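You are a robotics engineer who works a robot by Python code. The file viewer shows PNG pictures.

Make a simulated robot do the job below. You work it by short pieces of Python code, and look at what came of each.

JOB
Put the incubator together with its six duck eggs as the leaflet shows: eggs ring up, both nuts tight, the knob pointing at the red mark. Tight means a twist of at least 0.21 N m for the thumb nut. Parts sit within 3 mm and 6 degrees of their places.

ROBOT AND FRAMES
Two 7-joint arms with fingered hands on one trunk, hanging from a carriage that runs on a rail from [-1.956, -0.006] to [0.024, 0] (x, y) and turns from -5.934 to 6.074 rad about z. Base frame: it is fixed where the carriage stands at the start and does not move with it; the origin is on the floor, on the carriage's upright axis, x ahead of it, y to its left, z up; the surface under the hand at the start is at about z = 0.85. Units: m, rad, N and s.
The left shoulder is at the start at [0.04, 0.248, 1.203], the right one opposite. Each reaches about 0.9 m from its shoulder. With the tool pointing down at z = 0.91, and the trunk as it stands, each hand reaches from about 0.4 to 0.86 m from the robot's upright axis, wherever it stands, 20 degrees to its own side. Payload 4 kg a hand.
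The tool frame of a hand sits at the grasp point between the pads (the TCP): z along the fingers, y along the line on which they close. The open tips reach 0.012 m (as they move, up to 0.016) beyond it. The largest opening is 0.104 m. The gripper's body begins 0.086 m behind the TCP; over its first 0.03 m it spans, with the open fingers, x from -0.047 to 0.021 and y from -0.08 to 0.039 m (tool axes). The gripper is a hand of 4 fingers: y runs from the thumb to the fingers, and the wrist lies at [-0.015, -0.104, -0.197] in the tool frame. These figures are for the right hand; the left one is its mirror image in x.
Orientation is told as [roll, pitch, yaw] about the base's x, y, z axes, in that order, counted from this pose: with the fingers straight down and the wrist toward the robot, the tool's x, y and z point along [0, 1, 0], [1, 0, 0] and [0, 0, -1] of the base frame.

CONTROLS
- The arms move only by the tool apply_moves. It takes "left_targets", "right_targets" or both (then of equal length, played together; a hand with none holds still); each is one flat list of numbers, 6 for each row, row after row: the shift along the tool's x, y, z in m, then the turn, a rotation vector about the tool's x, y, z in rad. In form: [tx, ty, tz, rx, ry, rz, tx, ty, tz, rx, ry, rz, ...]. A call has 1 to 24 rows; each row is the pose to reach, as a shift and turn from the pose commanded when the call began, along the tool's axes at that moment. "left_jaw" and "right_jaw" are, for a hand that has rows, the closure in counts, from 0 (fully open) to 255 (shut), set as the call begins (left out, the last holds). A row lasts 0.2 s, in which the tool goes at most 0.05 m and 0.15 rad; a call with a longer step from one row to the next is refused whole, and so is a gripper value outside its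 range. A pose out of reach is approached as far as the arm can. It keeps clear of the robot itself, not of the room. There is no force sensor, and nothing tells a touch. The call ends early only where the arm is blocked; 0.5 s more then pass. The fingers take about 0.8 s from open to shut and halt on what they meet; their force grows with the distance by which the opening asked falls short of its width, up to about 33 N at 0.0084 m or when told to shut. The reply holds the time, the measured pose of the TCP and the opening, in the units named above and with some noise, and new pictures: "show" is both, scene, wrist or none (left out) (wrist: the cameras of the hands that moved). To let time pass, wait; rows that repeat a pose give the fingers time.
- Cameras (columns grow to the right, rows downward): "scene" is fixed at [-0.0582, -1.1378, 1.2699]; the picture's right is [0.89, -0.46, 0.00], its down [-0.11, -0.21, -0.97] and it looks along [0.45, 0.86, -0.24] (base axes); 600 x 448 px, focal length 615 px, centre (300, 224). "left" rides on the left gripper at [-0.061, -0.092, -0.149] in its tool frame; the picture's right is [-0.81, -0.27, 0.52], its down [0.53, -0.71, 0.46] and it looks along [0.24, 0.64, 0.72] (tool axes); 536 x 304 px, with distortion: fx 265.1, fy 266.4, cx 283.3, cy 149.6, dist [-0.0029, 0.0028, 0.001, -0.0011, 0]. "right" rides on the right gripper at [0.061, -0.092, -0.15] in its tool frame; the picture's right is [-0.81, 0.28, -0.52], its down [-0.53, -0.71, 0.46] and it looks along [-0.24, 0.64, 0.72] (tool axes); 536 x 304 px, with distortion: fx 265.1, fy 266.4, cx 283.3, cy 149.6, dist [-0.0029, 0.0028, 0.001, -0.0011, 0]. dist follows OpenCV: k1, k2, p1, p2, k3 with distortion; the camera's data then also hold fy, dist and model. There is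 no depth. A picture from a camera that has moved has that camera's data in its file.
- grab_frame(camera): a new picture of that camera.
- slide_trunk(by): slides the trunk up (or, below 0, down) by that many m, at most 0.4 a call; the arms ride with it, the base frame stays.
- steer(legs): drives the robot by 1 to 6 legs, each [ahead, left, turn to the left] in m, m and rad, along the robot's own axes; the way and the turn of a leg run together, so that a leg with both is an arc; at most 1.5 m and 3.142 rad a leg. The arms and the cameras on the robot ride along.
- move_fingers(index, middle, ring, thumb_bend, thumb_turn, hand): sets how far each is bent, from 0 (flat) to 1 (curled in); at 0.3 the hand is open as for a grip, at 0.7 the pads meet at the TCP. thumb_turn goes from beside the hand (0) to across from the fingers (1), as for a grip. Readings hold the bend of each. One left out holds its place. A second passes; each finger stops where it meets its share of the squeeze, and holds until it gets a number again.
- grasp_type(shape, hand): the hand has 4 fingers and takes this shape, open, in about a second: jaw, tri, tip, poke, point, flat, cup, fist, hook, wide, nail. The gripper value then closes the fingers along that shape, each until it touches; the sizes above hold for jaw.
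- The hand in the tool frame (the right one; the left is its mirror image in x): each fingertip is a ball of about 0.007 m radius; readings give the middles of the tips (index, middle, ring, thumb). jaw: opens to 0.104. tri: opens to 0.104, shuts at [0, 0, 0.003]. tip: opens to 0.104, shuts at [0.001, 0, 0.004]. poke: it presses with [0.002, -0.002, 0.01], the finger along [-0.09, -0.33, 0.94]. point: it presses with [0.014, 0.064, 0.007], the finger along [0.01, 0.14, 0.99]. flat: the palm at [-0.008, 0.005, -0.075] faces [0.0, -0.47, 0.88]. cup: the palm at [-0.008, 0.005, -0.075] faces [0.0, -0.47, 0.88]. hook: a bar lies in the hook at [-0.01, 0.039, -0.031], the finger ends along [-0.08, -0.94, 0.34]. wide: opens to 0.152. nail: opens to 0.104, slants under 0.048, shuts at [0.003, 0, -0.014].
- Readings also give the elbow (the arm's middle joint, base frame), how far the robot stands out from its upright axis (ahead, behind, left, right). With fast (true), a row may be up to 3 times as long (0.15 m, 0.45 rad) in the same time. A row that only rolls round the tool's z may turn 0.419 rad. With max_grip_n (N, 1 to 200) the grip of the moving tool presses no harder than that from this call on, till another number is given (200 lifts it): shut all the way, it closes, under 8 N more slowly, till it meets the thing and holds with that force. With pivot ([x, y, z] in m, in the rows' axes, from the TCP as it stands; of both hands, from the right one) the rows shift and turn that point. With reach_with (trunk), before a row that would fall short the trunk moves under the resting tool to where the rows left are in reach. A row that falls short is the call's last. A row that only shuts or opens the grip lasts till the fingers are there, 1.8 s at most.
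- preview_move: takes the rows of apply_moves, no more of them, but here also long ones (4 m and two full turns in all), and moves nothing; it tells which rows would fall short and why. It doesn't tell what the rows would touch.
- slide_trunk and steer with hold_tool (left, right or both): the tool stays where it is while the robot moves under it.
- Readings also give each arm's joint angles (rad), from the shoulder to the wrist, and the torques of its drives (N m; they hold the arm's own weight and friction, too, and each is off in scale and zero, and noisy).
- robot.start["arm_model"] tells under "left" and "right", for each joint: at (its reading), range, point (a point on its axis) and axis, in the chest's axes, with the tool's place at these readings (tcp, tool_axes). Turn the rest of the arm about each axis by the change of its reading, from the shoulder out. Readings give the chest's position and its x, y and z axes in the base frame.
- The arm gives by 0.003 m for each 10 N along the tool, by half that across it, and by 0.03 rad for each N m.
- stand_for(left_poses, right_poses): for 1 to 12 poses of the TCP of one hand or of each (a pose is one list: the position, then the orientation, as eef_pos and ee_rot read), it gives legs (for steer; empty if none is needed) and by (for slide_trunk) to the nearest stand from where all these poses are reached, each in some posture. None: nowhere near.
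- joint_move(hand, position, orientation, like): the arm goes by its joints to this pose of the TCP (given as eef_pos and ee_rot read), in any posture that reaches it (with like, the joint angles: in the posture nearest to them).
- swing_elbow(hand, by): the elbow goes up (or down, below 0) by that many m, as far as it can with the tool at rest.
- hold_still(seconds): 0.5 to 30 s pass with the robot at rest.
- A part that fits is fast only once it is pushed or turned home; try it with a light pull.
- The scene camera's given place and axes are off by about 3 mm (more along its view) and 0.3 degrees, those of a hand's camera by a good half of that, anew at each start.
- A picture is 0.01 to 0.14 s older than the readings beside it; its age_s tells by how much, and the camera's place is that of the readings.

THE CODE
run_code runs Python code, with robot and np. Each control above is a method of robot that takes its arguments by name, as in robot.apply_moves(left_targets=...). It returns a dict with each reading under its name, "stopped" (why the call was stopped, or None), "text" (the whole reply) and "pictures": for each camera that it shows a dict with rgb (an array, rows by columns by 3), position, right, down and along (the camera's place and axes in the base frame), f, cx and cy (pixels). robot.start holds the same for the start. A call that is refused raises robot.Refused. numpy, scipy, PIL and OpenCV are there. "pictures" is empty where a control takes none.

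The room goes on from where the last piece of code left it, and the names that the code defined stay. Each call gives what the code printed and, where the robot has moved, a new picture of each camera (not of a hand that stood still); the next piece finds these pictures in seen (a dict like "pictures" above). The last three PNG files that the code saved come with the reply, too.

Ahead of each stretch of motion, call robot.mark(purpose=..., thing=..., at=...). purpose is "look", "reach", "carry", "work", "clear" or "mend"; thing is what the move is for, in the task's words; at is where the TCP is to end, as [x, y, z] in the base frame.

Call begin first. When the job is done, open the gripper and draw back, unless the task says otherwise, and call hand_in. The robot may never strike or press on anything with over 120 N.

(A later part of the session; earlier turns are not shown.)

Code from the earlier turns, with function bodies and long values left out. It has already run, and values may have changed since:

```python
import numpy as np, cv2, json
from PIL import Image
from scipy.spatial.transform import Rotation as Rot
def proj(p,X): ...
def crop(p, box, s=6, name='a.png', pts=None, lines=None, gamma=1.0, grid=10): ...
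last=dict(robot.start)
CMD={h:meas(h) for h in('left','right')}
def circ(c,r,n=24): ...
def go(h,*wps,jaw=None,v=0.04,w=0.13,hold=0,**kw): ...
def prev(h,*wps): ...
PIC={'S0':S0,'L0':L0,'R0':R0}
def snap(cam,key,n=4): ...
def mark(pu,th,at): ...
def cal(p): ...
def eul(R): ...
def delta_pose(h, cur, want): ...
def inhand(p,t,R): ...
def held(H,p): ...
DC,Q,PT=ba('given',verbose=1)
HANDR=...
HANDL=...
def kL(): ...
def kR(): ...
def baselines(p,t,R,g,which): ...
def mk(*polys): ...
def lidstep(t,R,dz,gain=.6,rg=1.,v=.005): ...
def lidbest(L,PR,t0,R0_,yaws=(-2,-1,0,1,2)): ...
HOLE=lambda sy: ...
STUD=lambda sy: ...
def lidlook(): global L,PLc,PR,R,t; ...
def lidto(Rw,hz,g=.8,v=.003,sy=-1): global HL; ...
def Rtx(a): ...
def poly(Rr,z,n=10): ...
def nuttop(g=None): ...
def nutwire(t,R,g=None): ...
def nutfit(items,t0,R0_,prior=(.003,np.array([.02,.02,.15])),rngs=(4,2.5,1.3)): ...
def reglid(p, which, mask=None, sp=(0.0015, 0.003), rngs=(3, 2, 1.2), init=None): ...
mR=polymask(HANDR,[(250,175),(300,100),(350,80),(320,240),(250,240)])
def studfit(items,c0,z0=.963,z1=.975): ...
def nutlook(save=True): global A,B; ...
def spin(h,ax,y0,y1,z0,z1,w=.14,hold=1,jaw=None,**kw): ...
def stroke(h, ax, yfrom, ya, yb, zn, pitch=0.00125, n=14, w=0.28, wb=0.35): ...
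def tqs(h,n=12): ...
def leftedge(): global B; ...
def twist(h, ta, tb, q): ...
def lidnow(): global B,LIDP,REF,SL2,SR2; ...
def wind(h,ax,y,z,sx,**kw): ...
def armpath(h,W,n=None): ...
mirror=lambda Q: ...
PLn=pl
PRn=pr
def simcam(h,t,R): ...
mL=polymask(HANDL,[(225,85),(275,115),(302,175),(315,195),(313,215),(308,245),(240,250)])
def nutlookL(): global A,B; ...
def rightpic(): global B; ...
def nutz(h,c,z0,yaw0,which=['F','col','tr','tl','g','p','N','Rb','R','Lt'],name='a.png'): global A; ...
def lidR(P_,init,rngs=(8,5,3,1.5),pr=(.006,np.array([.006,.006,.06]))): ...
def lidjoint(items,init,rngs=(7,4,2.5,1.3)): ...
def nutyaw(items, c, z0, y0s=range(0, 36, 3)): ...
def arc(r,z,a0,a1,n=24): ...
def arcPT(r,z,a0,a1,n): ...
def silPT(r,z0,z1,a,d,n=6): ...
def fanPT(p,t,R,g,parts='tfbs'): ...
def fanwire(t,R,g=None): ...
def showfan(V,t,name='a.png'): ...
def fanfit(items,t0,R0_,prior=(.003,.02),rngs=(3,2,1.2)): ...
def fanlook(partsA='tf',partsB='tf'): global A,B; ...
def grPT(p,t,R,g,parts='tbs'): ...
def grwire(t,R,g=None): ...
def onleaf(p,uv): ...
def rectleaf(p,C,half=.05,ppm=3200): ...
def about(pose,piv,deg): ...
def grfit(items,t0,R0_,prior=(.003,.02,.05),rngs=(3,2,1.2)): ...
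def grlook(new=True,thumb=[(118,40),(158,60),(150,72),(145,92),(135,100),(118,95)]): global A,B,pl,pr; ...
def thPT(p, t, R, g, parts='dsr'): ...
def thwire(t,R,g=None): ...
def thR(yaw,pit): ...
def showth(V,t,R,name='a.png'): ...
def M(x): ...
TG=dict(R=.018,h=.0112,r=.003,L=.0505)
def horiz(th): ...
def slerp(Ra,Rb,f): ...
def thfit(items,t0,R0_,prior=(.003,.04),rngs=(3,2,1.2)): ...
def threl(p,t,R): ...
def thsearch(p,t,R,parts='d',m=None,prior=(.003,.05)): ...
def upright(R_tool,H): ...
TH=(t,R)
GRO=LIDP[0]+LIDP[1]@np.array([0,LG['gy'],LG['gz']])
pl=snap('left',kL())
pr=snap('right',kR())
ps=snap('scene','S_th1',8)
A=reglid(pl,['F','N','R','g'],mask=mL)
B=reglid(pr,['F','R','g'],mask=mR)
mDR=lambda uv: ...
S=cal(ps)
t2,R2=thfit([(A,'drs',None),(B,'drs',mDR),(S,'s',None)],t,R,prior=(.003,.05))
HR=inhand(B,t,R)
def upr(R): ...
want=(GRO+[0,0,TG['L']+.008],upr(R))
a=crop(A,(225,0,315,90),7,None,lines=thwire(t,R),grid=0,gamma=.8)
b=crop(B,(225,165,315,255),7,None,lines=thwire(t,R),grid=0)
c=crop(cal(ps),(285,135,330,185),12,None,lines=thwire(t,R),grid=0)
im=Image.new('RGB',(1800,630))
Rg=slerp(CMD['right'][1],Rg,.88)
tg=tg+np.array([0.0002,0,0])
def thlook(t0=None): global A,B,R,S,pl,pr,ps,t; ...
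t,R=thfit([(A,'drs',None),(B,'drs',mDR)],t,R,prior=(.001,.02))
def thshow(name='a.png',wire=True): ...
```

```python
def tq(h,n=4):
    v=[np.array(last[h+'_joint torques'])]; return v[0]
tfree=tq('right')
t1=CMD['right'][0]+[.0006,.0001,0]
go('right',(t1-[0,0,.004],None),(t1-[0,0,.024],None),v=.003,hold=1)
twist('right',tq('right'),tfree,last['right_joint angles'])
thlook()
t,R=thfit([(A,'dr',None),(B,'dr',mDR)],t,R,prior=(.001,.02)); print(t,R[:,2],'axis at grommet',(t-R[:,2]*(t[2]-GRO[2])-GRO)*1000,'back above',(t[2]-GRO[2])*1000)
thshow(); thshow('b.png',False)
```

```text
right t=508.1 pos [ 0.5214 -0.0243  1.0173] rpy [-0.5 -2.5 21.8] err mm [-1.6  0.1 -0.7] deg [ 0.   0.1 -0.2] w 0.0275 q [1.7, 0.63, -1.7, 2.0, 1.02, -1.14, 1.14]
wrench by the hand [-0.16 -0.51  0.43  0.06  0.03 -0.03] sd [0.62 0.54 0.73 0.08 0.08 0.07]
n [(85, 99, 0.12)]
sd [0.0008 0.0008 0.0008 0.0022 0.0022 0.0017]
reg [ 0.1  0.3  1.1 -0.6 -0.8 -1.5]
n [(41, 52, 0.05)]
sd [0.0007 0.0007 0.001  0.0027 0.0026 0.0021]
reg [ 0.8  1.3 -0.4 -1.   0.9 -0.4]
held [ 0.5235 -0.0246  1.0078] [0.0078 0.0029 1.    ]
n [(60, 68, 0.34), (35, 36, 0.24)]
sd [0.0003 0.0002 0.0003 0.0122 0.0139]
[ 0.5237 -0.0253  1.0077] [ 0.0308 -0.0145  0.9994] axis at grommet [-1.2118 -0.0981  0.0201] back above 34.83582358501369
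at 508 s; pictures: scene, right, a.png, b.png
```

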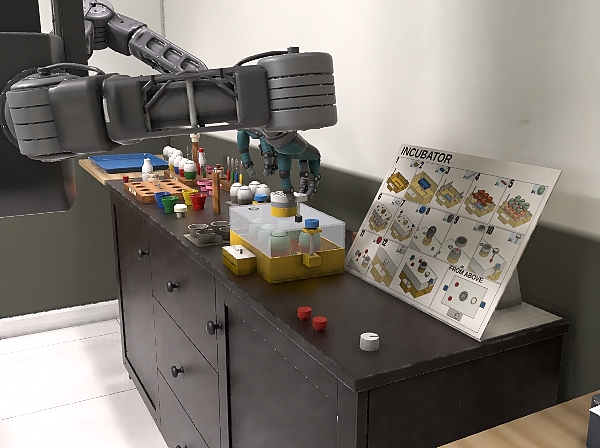

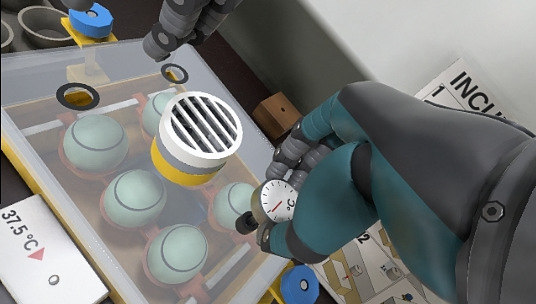

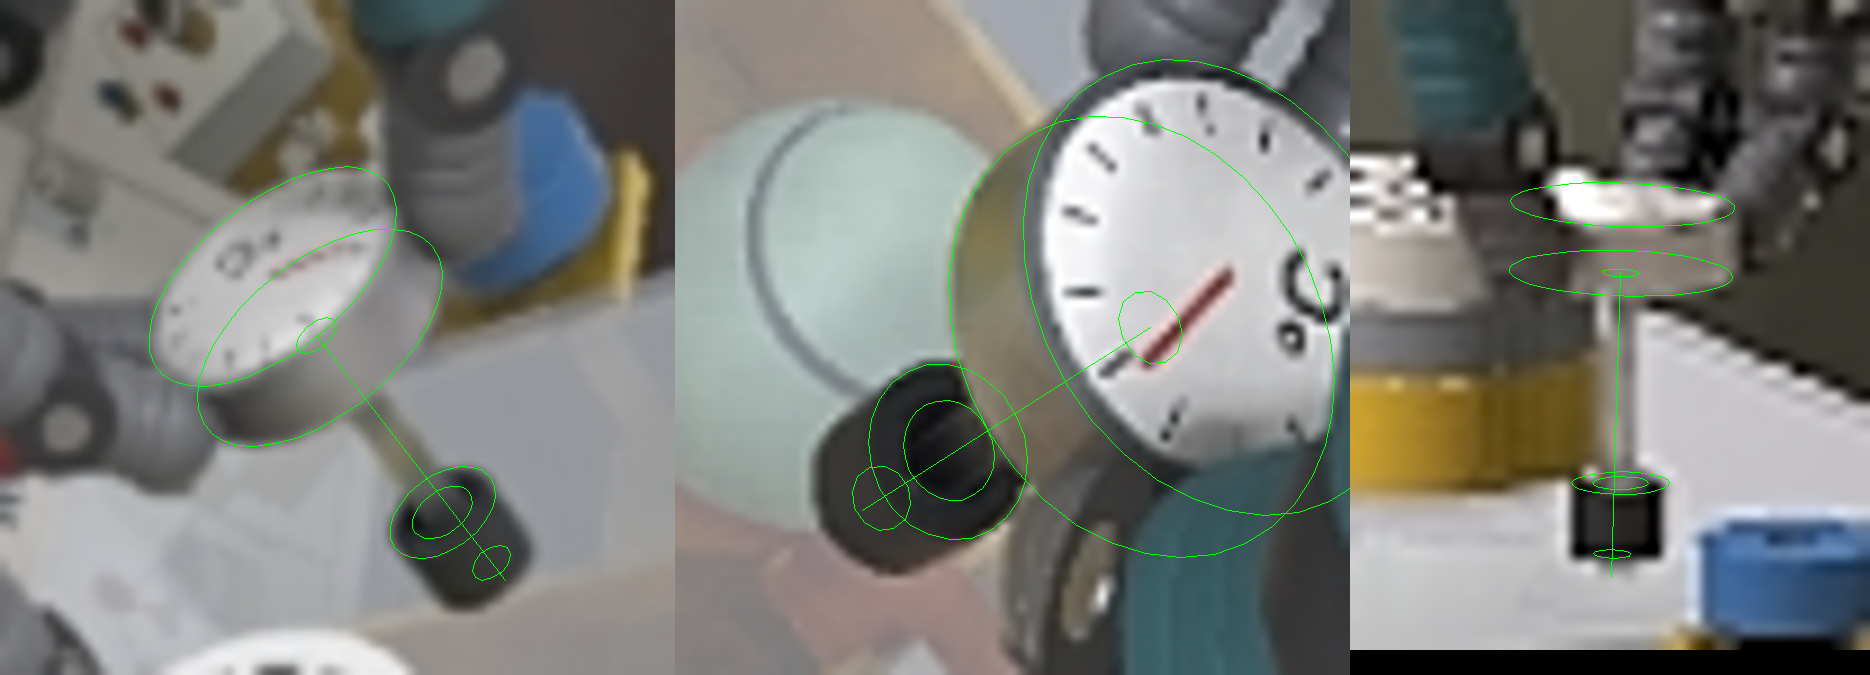

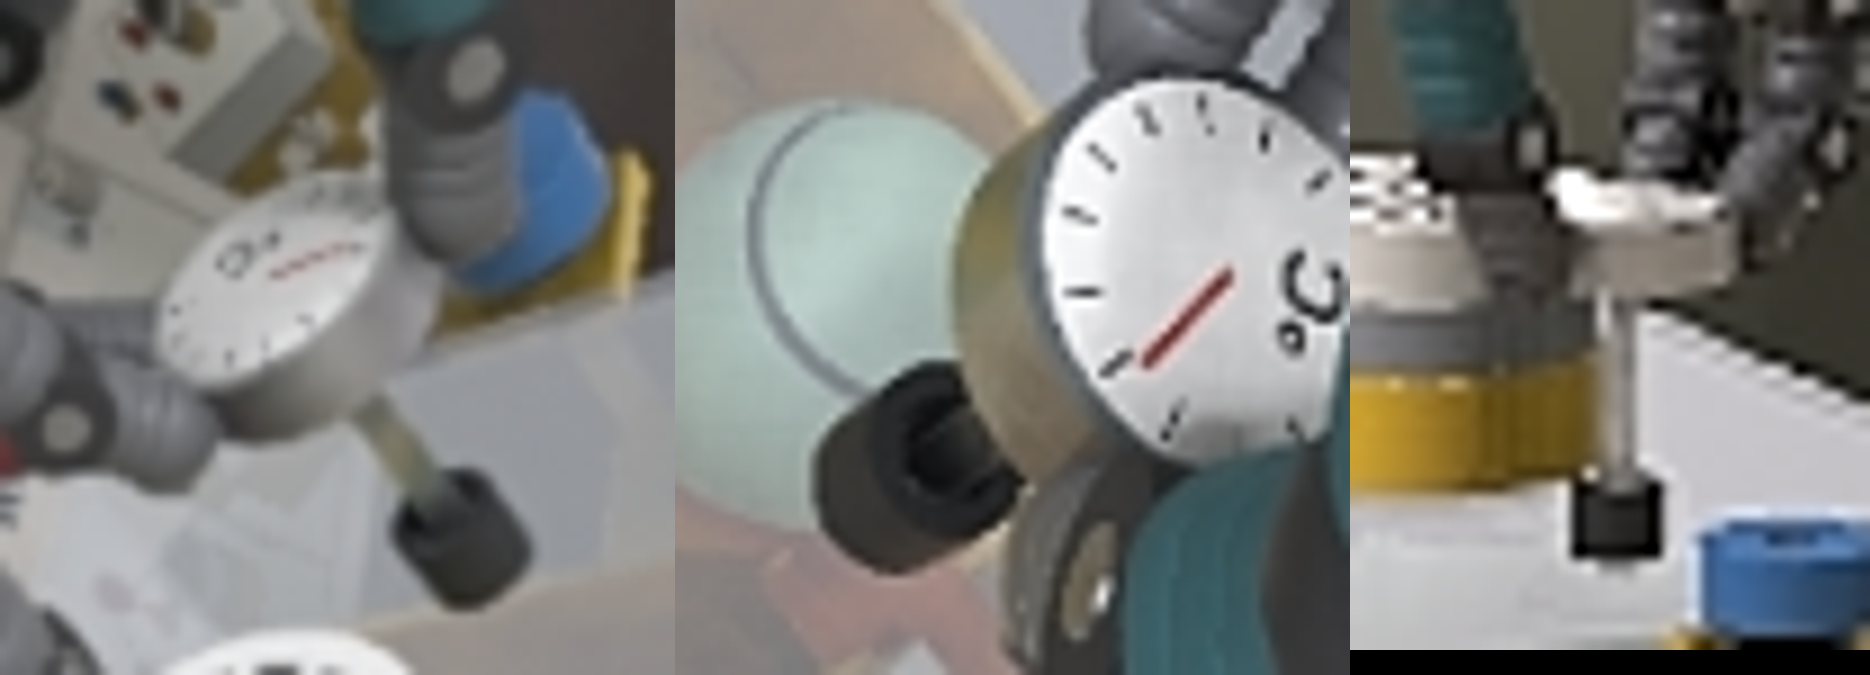

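```python
t1=CMD['right'][0]+[.0002,0,0]
go('right',(t1-[0,0,.031],None),v=.005,hold=1)
twist('right',tq('right'),tfree,last['right_joint angles'])
thlook()
t,R=thfit([(A,'dr',None),(B,'dr',mDR)],t,R,prior=(.001,.02)); print(t,R[:,2],'axis at grommet',(t-R[:,2]*(t[2]-GRO[2])-GRO)*1000,'back above',(t[2]-GRO[2])*1000)
thshow(); thshow('b.png',False)
```

```text
right t=510.6 pos [ 0.5222 -0.0261  0.9874] rpy [-0.5 -2.5 21.8] err mm [-1.  -1.7  0.4] deg [ 0.   0.1 -0.2] w 0.0275 q [1.66, 0.62, -1.75, 1.99, 0.94, -1.1, 1.18]
wrench by the hand [-0.46 -0.52  0.97  0.01 -0.02 -0.05] sd [0.63 0.55 0.76 0.08 0.08 0.07]
n [(83, 99, 0.12)]
sd [0.0008 0.0009 0.0008 0.0022 0.0022 0.0018]
reg [ 0.   0.4  1.  -0.5 -0.7 -1.5]
n [(33, 43, 0.07)]
sd [0.0007 0.0008 0.0014 0.0027 0.0028 0.0023]
reg [ 0.9  0.3 -0.3 -0.3  0.7 -0.9]
held [ 0.5245 -0.0254  0.9754] [0.0077 0.0032 1.    ]
n [(62, 68, 0.59), (36, 36, 0.18)]
sd [0.0003 0.0002 0.0004 0.0137 0.0146]
[ 0.5241 -0.0256  0.9759] [ 0.0358 -0.0101  0.9993] axis at grommet [ 0.0793 -0.8999  0.0021] back above 3.004626636268548
at 511 s; pictures: scene, right, a.png, b.png
```

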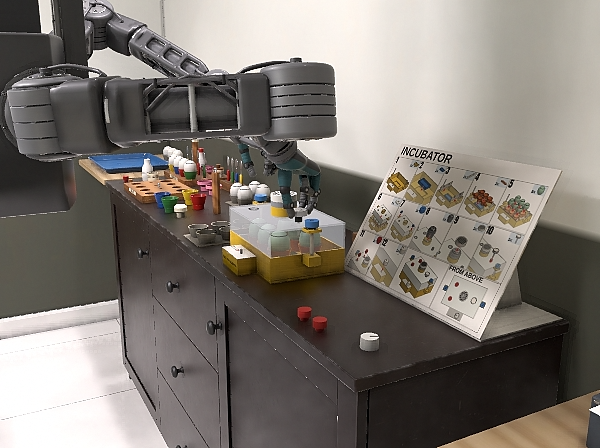

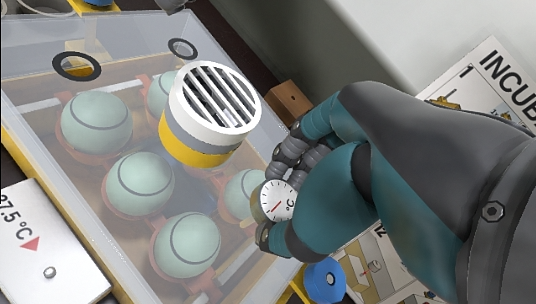

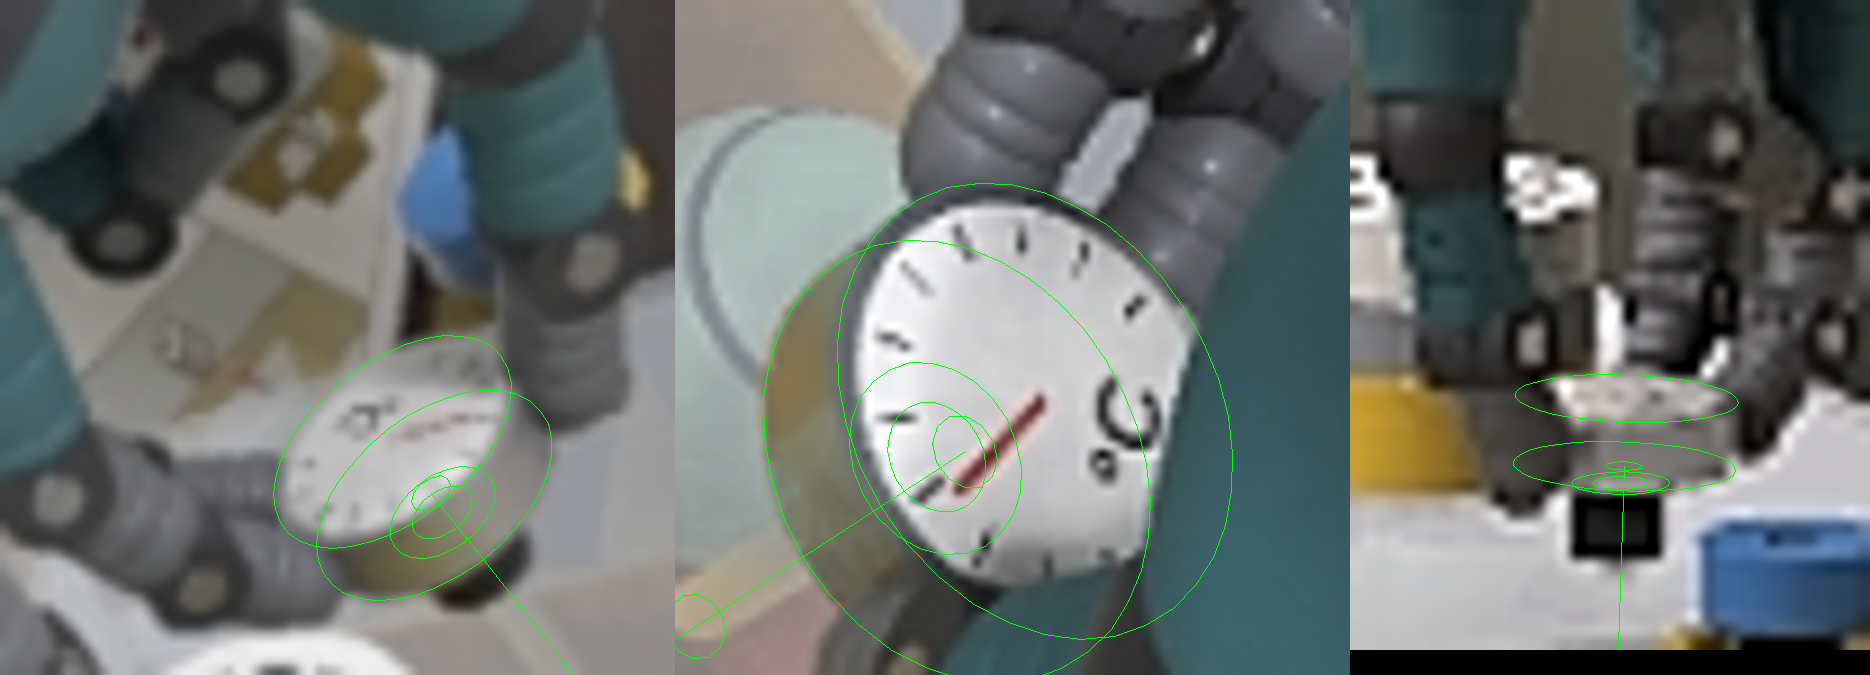

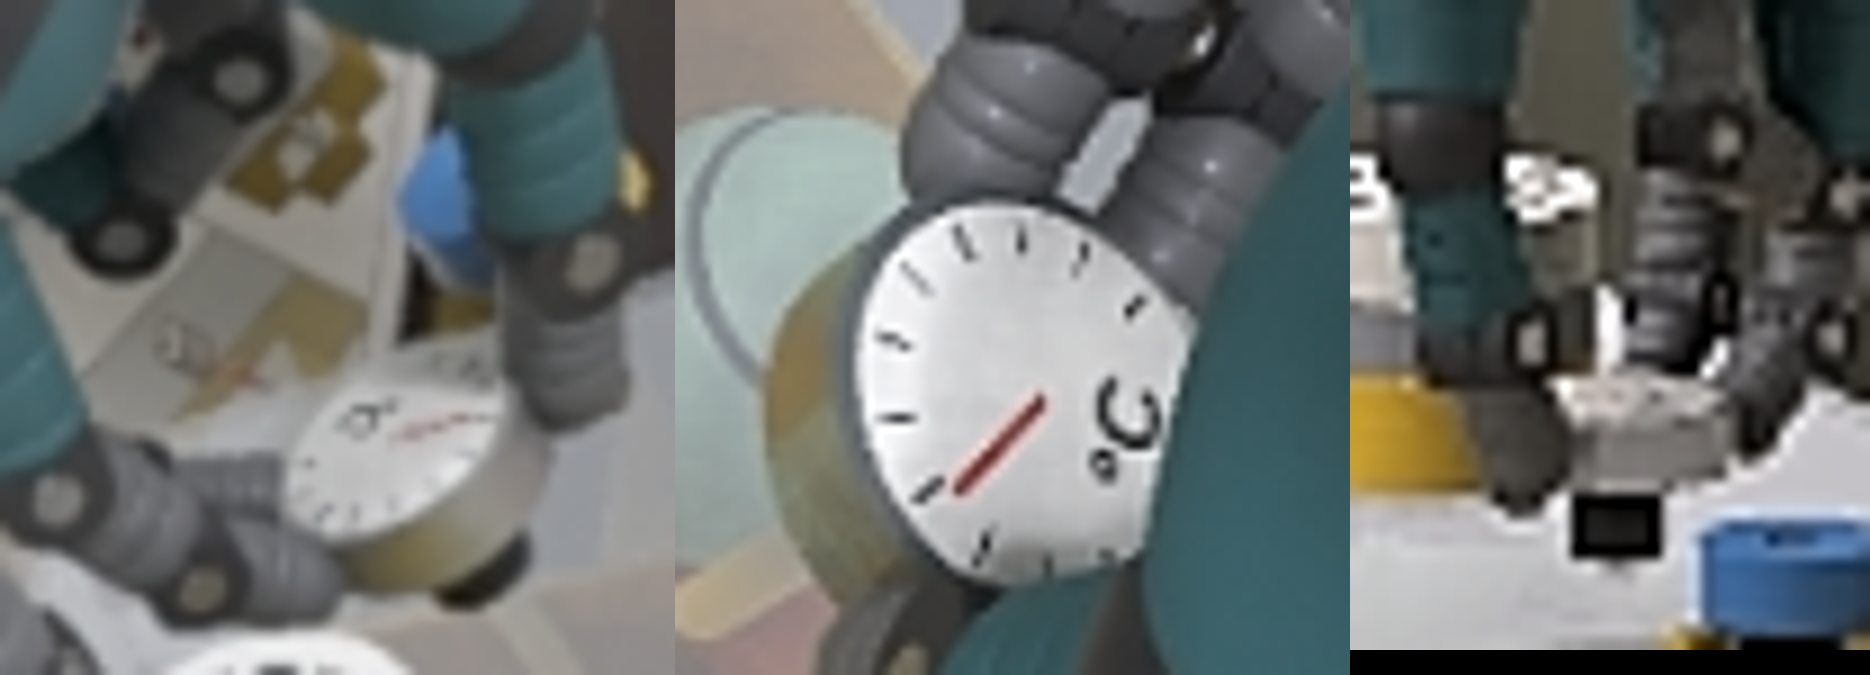

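```python
tfree=tq('right'); z0=CMD['right'][0].copy()
mark('work','thermometer',z0-[0,0,.004])
go('right',(z0+[0,.0004,-.010],None),v=.002,hold=1)
twist('right',tq('right'),tfree,last['right_joint angles']); print(last['right_fingertips'])
thlook()
t,R=thfit([(A,'dr',None),(B,'dr',mDR)],t,R,prior=(.002,.02)); print(t,R[:,2],'axis at grommet',(t-R[:,2]*(t[2]-GRO[2])-GRO)*1000,'back above',(t[2]-GRO[2])*1000)
thshow(); thshow('b.png',False)
```

```text
right t=512.3 pos [ 0.5229 -0.0237  0.9821] rpy [-0.6 -2.6 21.9] err mm [-0.3  0.3  5.1] deg [-0.  -0.  -0.1] w 0.0283 q [1.65, 0.62, -1.75, 1.99, 0.93, -1.1, 1.18]
wrench by the hand [  1.8    1.94 -10.1   -0.02  -0.02  -0.05] sd [0.64 0.55 0.76 0.08 0.08 0.07]
[[0.01, 0.0203, 0.0024], [-0.0092, 0.0217, 0.003], [-0.0251, -0.0043, -0.066], [0.0, -0.022, 0.0037]]
n [(83, 99, 0.11)]
sd [0.0008 0.0009 0.0008 0.0022 0.0022 0.0018]
reg [-0.1  0.4  0.7 -0.6 -0.9 -2.1]
n [(33, 43, 0.06)]
sd [0.0007 0.0008 0.0014 0.0027 0.0028 0.0023]
reg [ 1.   0.4 -0.3 -0.4  0.8 -1.3]
held [ 0.5252 -0.025   0.9712] [0.0048 0.002  1.    ]
n [(59, 68, 0.57), (35, 36, 0.22)]
sd [0.0003 0.0002 0.0004 0.0145 0.0159]
[ 0.5243 -0.0252  0.9724] [ 0.031  -0.0095  0.9995] axis at grommet [ 0.4495 -0.5913 -0.0003] back above -0.48223736628671965
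at 512 s; pictures: scene, right, a.png, b.png
```

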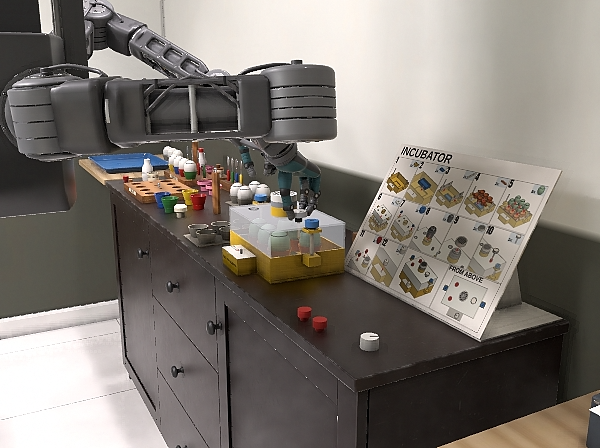

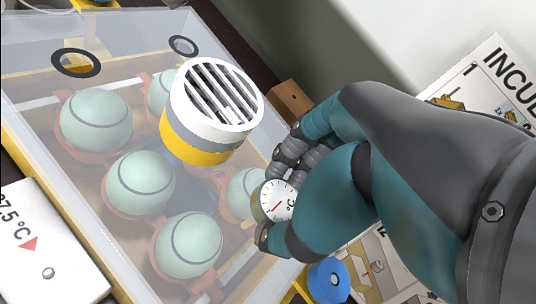

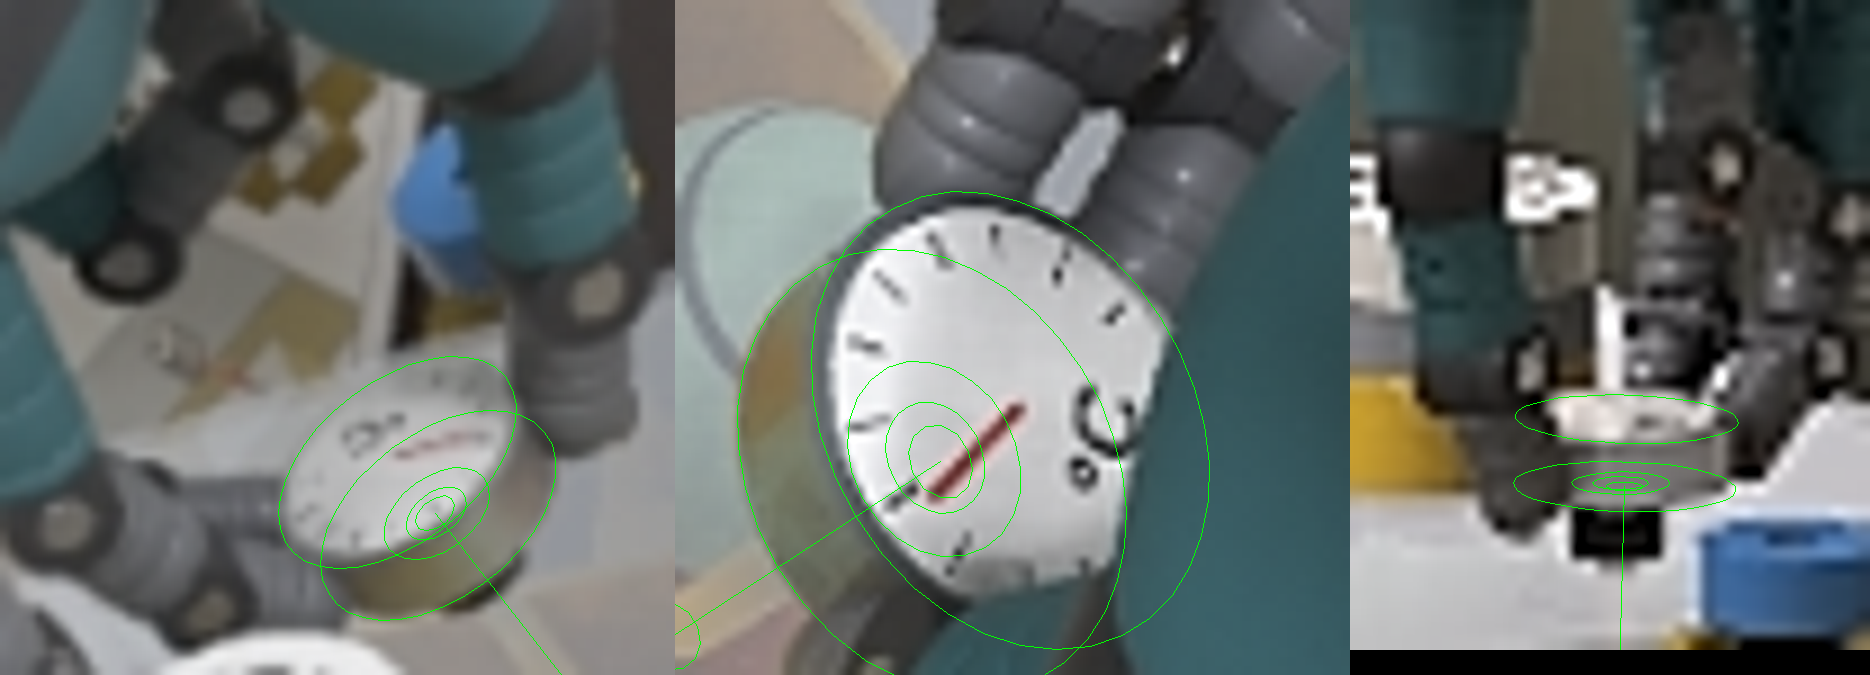

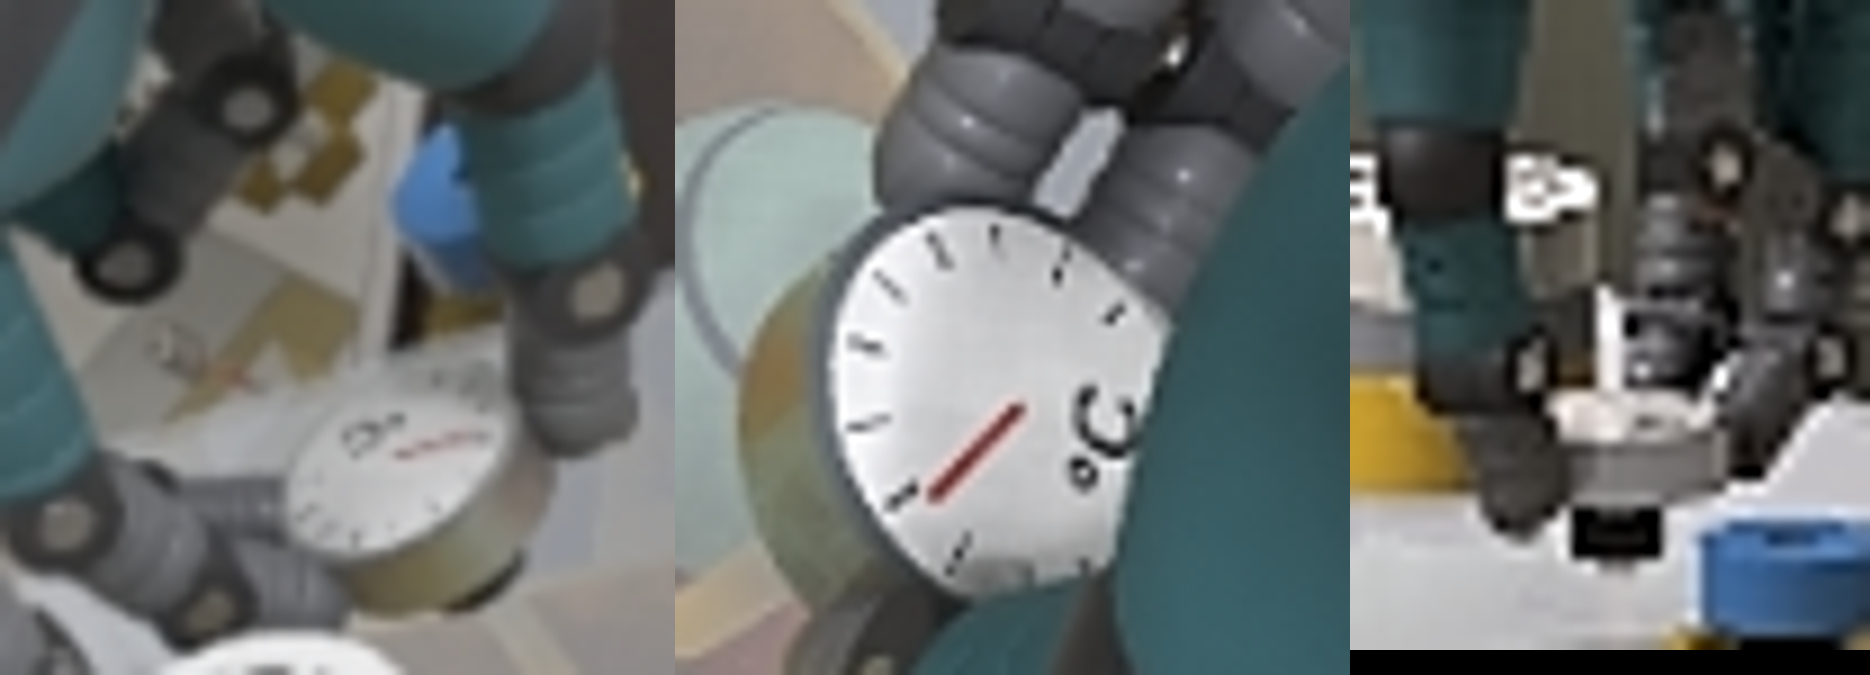

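```python
tpress=tq('right')
go('right',(z0+[0,.0004,.0008],None),v=.003,hold=2)
twist('right',tq('right'),tfree,last['right_joint angles']); print(last['right_fingertips'])
thlook()
t,R=thfit([(A,'dr',None),(B,'dr',mDR)],t,R,prior=(.002,.02)); print(t,R[:,2],'axis at grommet',(t-R[:,2]*(t[2]-GRO[2])-GRO)*1000,'back above',(t[2]-GRO[2])*1000)
thshow('b.png',False)
```

```text
right t=513.8 pos [ 0.5231 -0.0248  0.9877] rpy [-0.6 -2.5 21.9] err mm [-0.1 -0.8 -0.1] deg [-0.1  0.  -0.1] w 0.0275 q [1.66, 0.62, -1.74, 1.99, 0.94, -1.1, 1.18]
wrench by the hand [ 0.75  0.33 -1.24 -0.    0.04  0.08] sd [0.63 0.55 0.76 0.08 0.08 0.07]
[[0.0091, 0.0207, 0.004], [-0.0103, 0.0211, 0.0041], [-0.0251, -0.0043, -0.066], [0.0, -0.022, 0.0037]]
n [(82, 99, 0.11)]
sd [0.0008 0.0009 0.0008 0.0022 0.0022 0.0018]
reg [ 0.1  0.3  1.  -0.4 -0.8 -1.2]
n [(33, 43, 0.05)]
sd [0.0007 0.0008 0.0014 0.0027 0.0028 0.0023]
reg [ 0.4 -0.7  0.   0.7  0.5 -0.5]
held [ 0.5247 -0.0246  0.9767] [0.0082 0.0033 1.    ]
n [(58, 68, 0.45), (34, 36, 0.27)]
sd [0.0003 0.0002 0.0004 0.0145 0.015 ]
[ 0.5238 -0.0248  0.9773] [ 0.0233 -0.0207  0.9995] axis at grommet [-0.152  -0.0463  0.0022] back above 4.444962484086656
at 514 s; pictures: scene, right, b.png
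```

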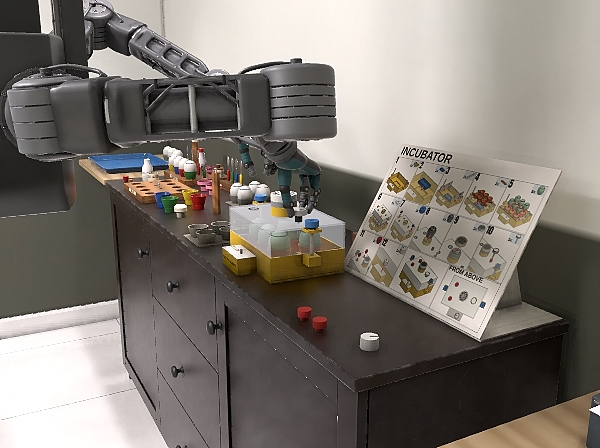

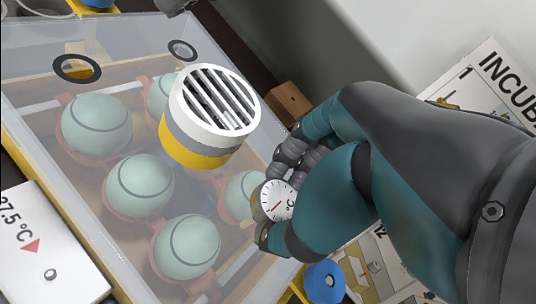

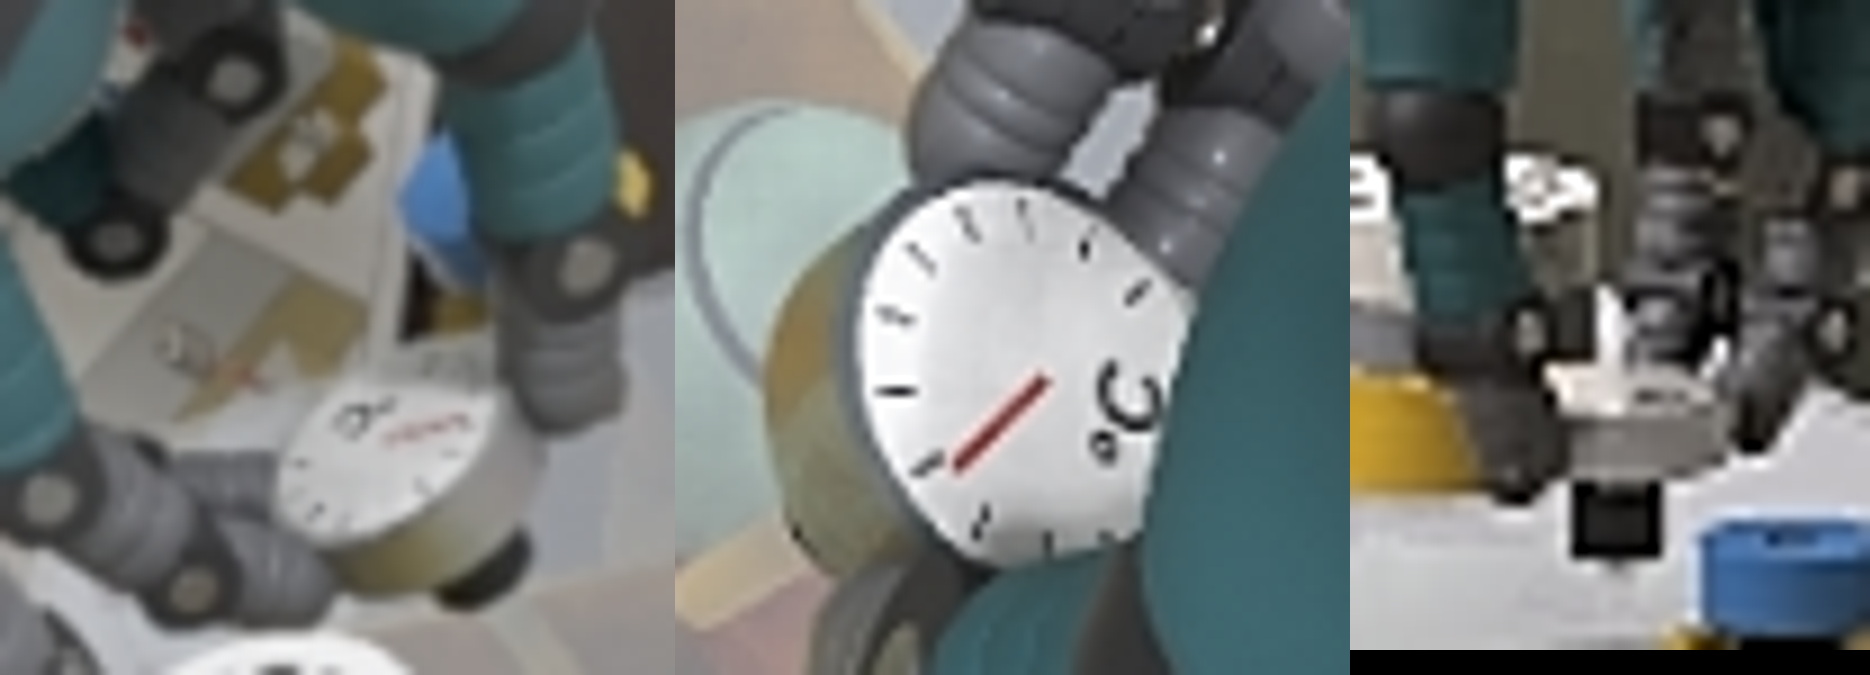

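```python
go('right',(z0+[-.0003,.0002,-.0155],None),v=.002,hold=2,jaw=255,max_grip_n=24)
twist('right',tq('right'),tfree,last['right_joint angles']); print(last['right_fingertips'])
thlook()
t,R=thfit([(A,'dr',None),(B,'dr',mDR)],t,R,prior=(.002,.02)); print(t,R[:,2],'axis at grommet',(t-R[:,2]*(t[2]-GRO[2])-GRO)*1000,'back above',(t[2]-GRO[2])*1000)
thshow('b.png',False)
```

```text
right t=516.3 pos [ 0.5249 -0.023   0.981 ] rpy [-0.3 -2.8 21.8] err mm [2.  1.2 9.5] deg [ 0.2 -0.1 -0.2] w 0.0255 q [1.66, 0.62, -1.76, 1.99, 0.93, -1.09, 1.2]
wrench by the hand [  3.16   2.49 -17.08   0.04  -0.     0.05] sd [0.64 0.56 0.76 0.08 0.08 0.07]
[[0.0092, 0.0204, 0.0028], [-0.01, 0.0205, 0.003], [-0.0251, -0.0043, -0.066], [0.0, -0.022, 0.0037]]
n [(83, 100, 0.12)]
sd [0.0008 0.0009 0.001  0.0022 0.0022 0.002 ]
reg [ 0.2 -0.1  0.5  0.7  0.  -2.3]
n [(33, 43, 0.07)]
sd [0.0007 0.0008 0.0014 0.0027 0.0028 0.0023]
reg [ 0.7 -0.1 -0.2  0.1  0.7 -0.8]
held [ 0.5249 -0.0235  0.9709] [ 0.0015 -0.0001  1.    ]
n [(49, 68, 0.46), (34, 36, 0.17)]
sd [0.0003 0.0002 0.0004 0.0132 0.0161]
[ 0.5258 -0.0244  0.9709] [ 0.0122 -0.0008  0.9999] axis at grommet [ 1.9156  0.2193 -0.0001] back above -1.9345693438235223
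at 516 s; pictures: scene, right, b.png
```

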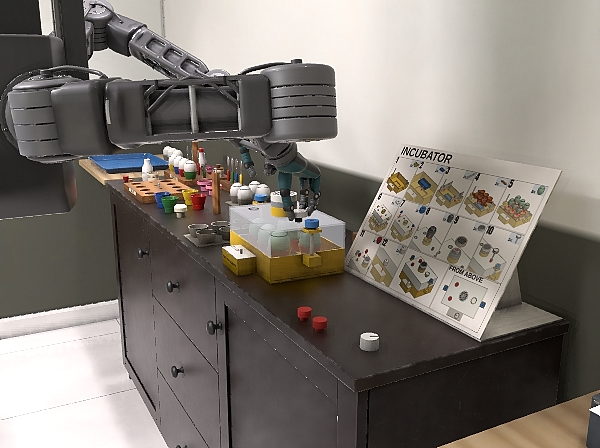

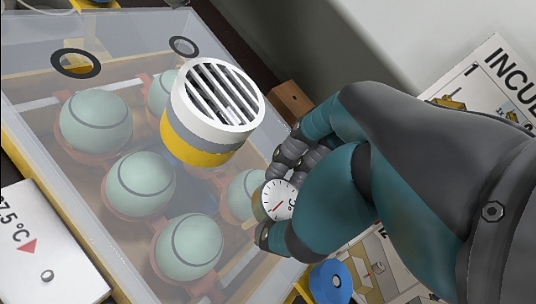

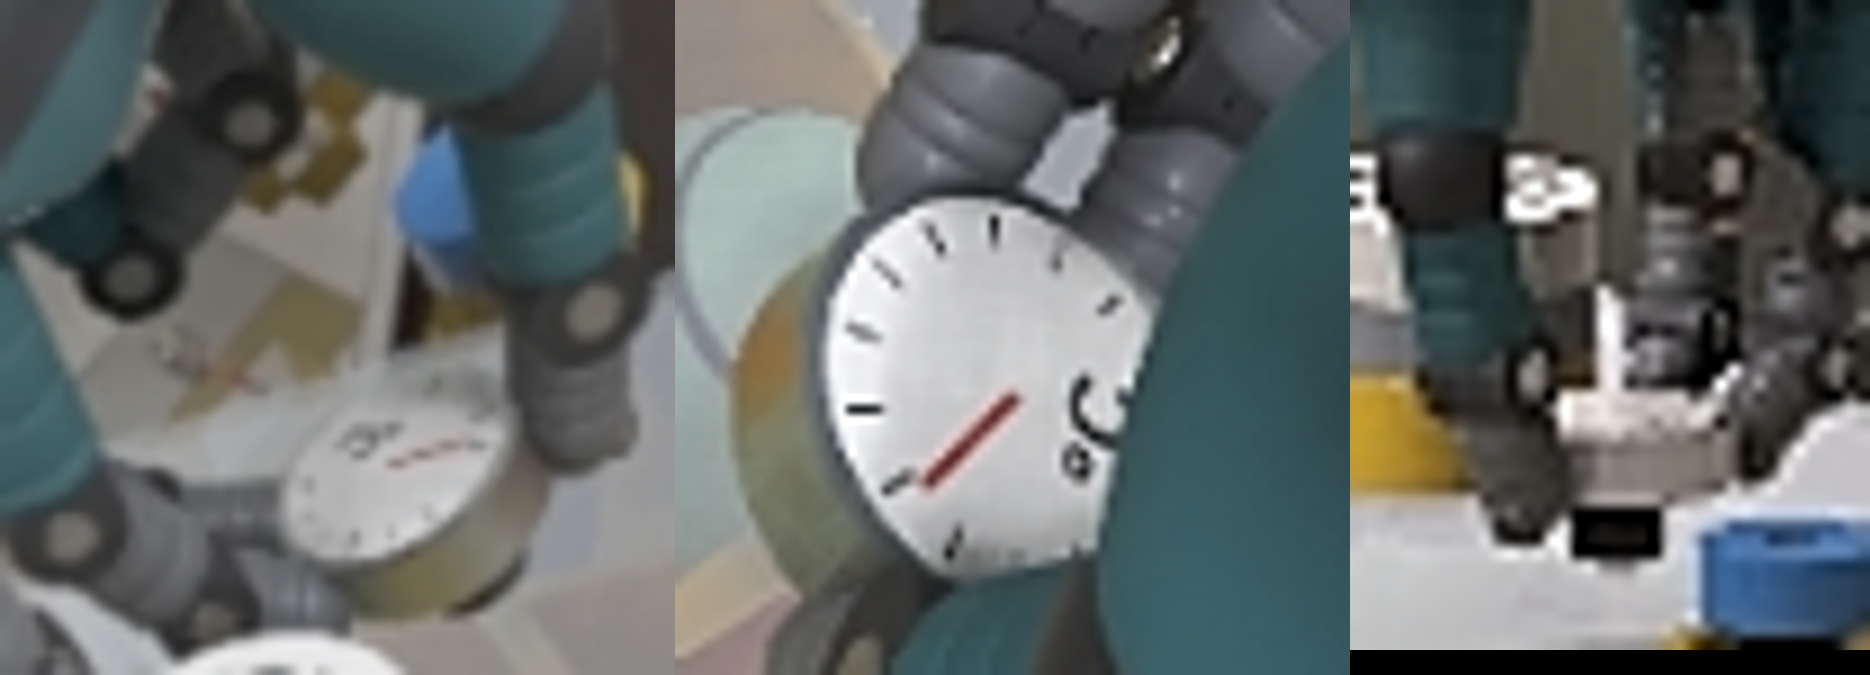

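```python
go('right',(z0+[0,.0003,-.0002],None),v=.004,hold=2)
twist('right',tq('right'),tfree,last['right_joint angles']); print(last['right_fingertips'])
thlook()
t,R=thfit([(A,'dr',None),(B,'dr',mDR)],t,R,prior=(.002,.02)); print(t,R[:,2],'axis at grommet',(t-R[:,2]*(t[2]-GRO[2])-GRO)*1000,'back above',(t[2]-GRO[2])*1000)
thshow('b.png',False)
```

```text
right t=517.8 pos [ 0.5228 -0.0237  0.9875] rpy [-0.5 -2.6 21.8] err mm [-0.4  0.4  0.7] deg [ 0.  -0.  -0.2] w 0.0245 q [1.67, 0.62, -1.75, 2.0, 0.96, -1.1, 1.18]
wrench by the hand [-1.47 -1.02  2.02  0.03  0.05  0.06] sd [0.63 0.55 0.76 0.08 0.08 0.07]
[[0.0095, 0.0206, 0.0044], [-0.01, 0.0213, 0.0036], [-0.0251, -0.0043, -0.066], [0.0, -0.022, 0.0037]]
n [(79, 100, 0.12)]
sd [0.0008 0.0009 0.0009 0.0022 0.0022 0.0019]
reg [ 1.1 -0.3  0.6  0.5  1.4 -1. ]
n [(33, 43, 0.06)]
sd [0.0007 0.0008 0.0014 0.0027 0.0028 0.0023]
reg [ 1.1  0.1 -0.3 -0.1  0.9 -0.6]
held [ 0.5237 -0.0244  0.9771] [0.0099 0.0023 0.9999]
n [(60, 68, 0.45), (33, 36, 0.31)]
sd [0.0003 0.0002 0.0003 0.0143 0.0158]
[ 0.5234 -0.0248  0.9782] [ 0.0235 -0.0151  0.9996] axis at grommet [-0.6151 -0.1052  0.0021] back above 5.287377327736209
at 518 s; pictures: scene, right, b.png
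```

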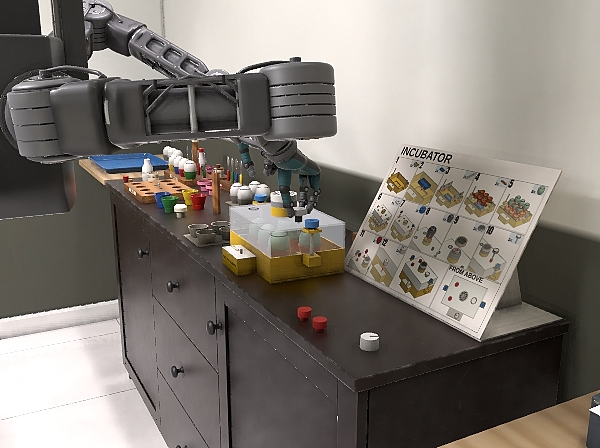

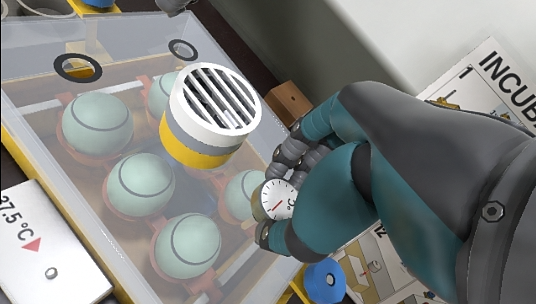

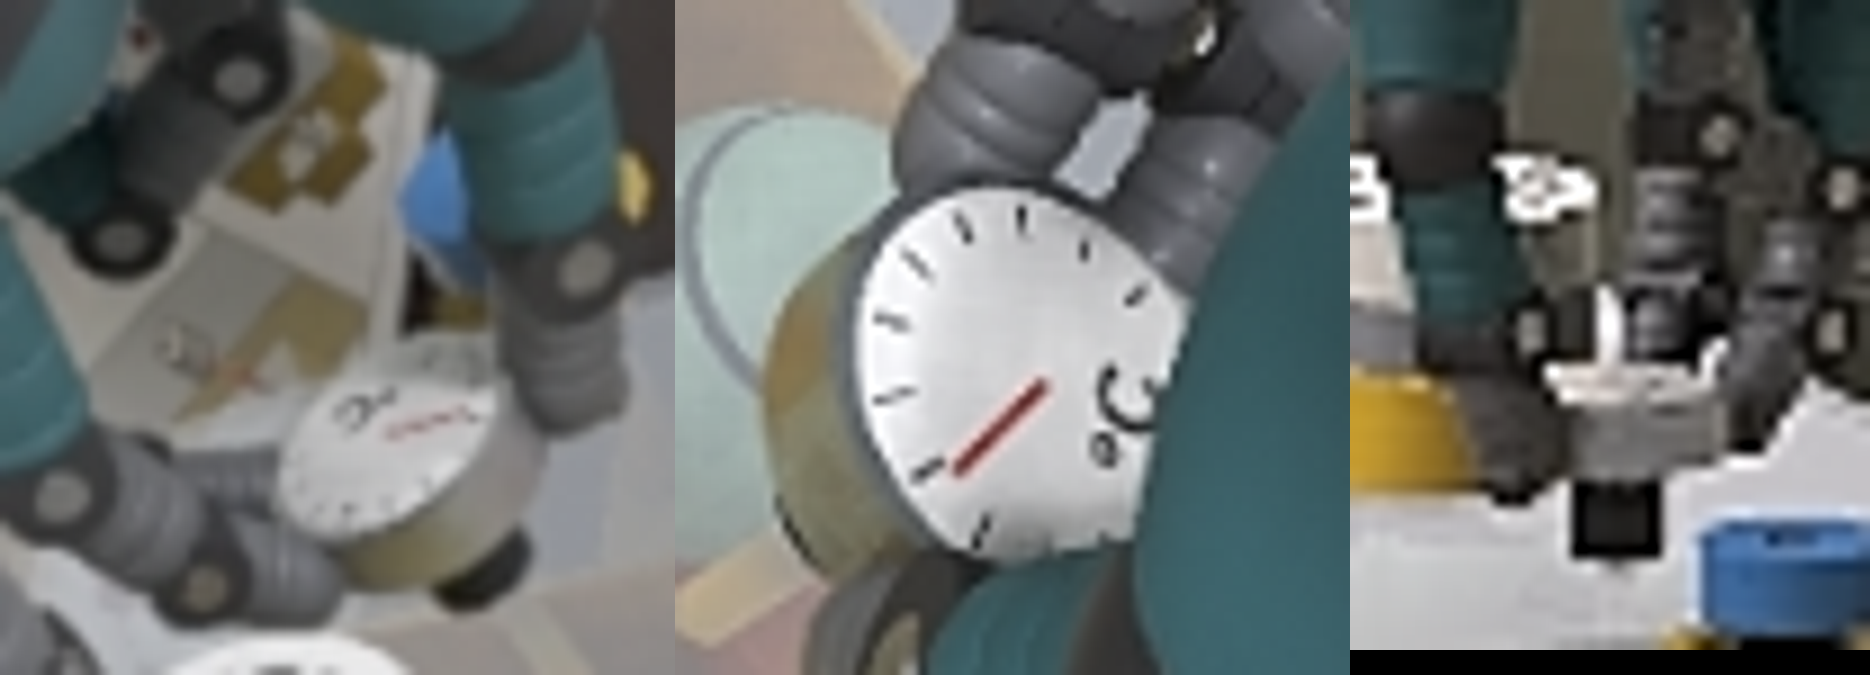

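```python
ims=[]
for p in [cal(PLn),cal(PIC['L103']),cal(PIC['L104']),cal(PRn),S]:
    print(p['cam'],np.round(p['position'],3),[proj(p,np.array(q)).round(0) for q in [(0.4135,-0.2588,.86),(0.4152,-0.310,.86),(0.453,-0.4013,.86)]])
im=Image.new('RGB',(1920,1440))
for j,p in enumerate([cal(PLn),cal(PRn),S]):
    for i,q in enumerate([(0.4135,-0.2588,.86),(0.4152,-0.310,.86),(0.453,-0.4013,.86)]):
        u=proj(p,np.array(q)); w=24 if j<2 else 16
        if 0<u[0]<p['rgb'].shape[1] and 0<u[1]<p['rgb'].shape[0]: im.paste(crop(p,(u[0]-w,u[1]-w,u[0]+w,u[1]+w),480/2/w,None,grid=0,gamma=.7),(i*480,j*480))
im.save('a.png')
```

```text
left [ 0.297 -0.225  1.042] [array([346., 153.]), array([384., 104.]), array([413.,  13.])]
left [ 0.3   -0.227  1.029] [array([341., 150.]), array([381.,  98.]), array([412.,   4.])]
left [ 0.303 -0.228  1.014] [array([335., 143.]), array([379.,  88.]), array([411., -10.])]
right [ 0.415 -0.345  1.16 ] [array([ 21., 241.]), array([ 66., 286.]), array([179., 324.])]
scene [-0.058 -1.142  1.27 ] [array([305., 313.]), array([320., 323.]), array([370., 339.])]
at 518 s; pictures: a.png
```

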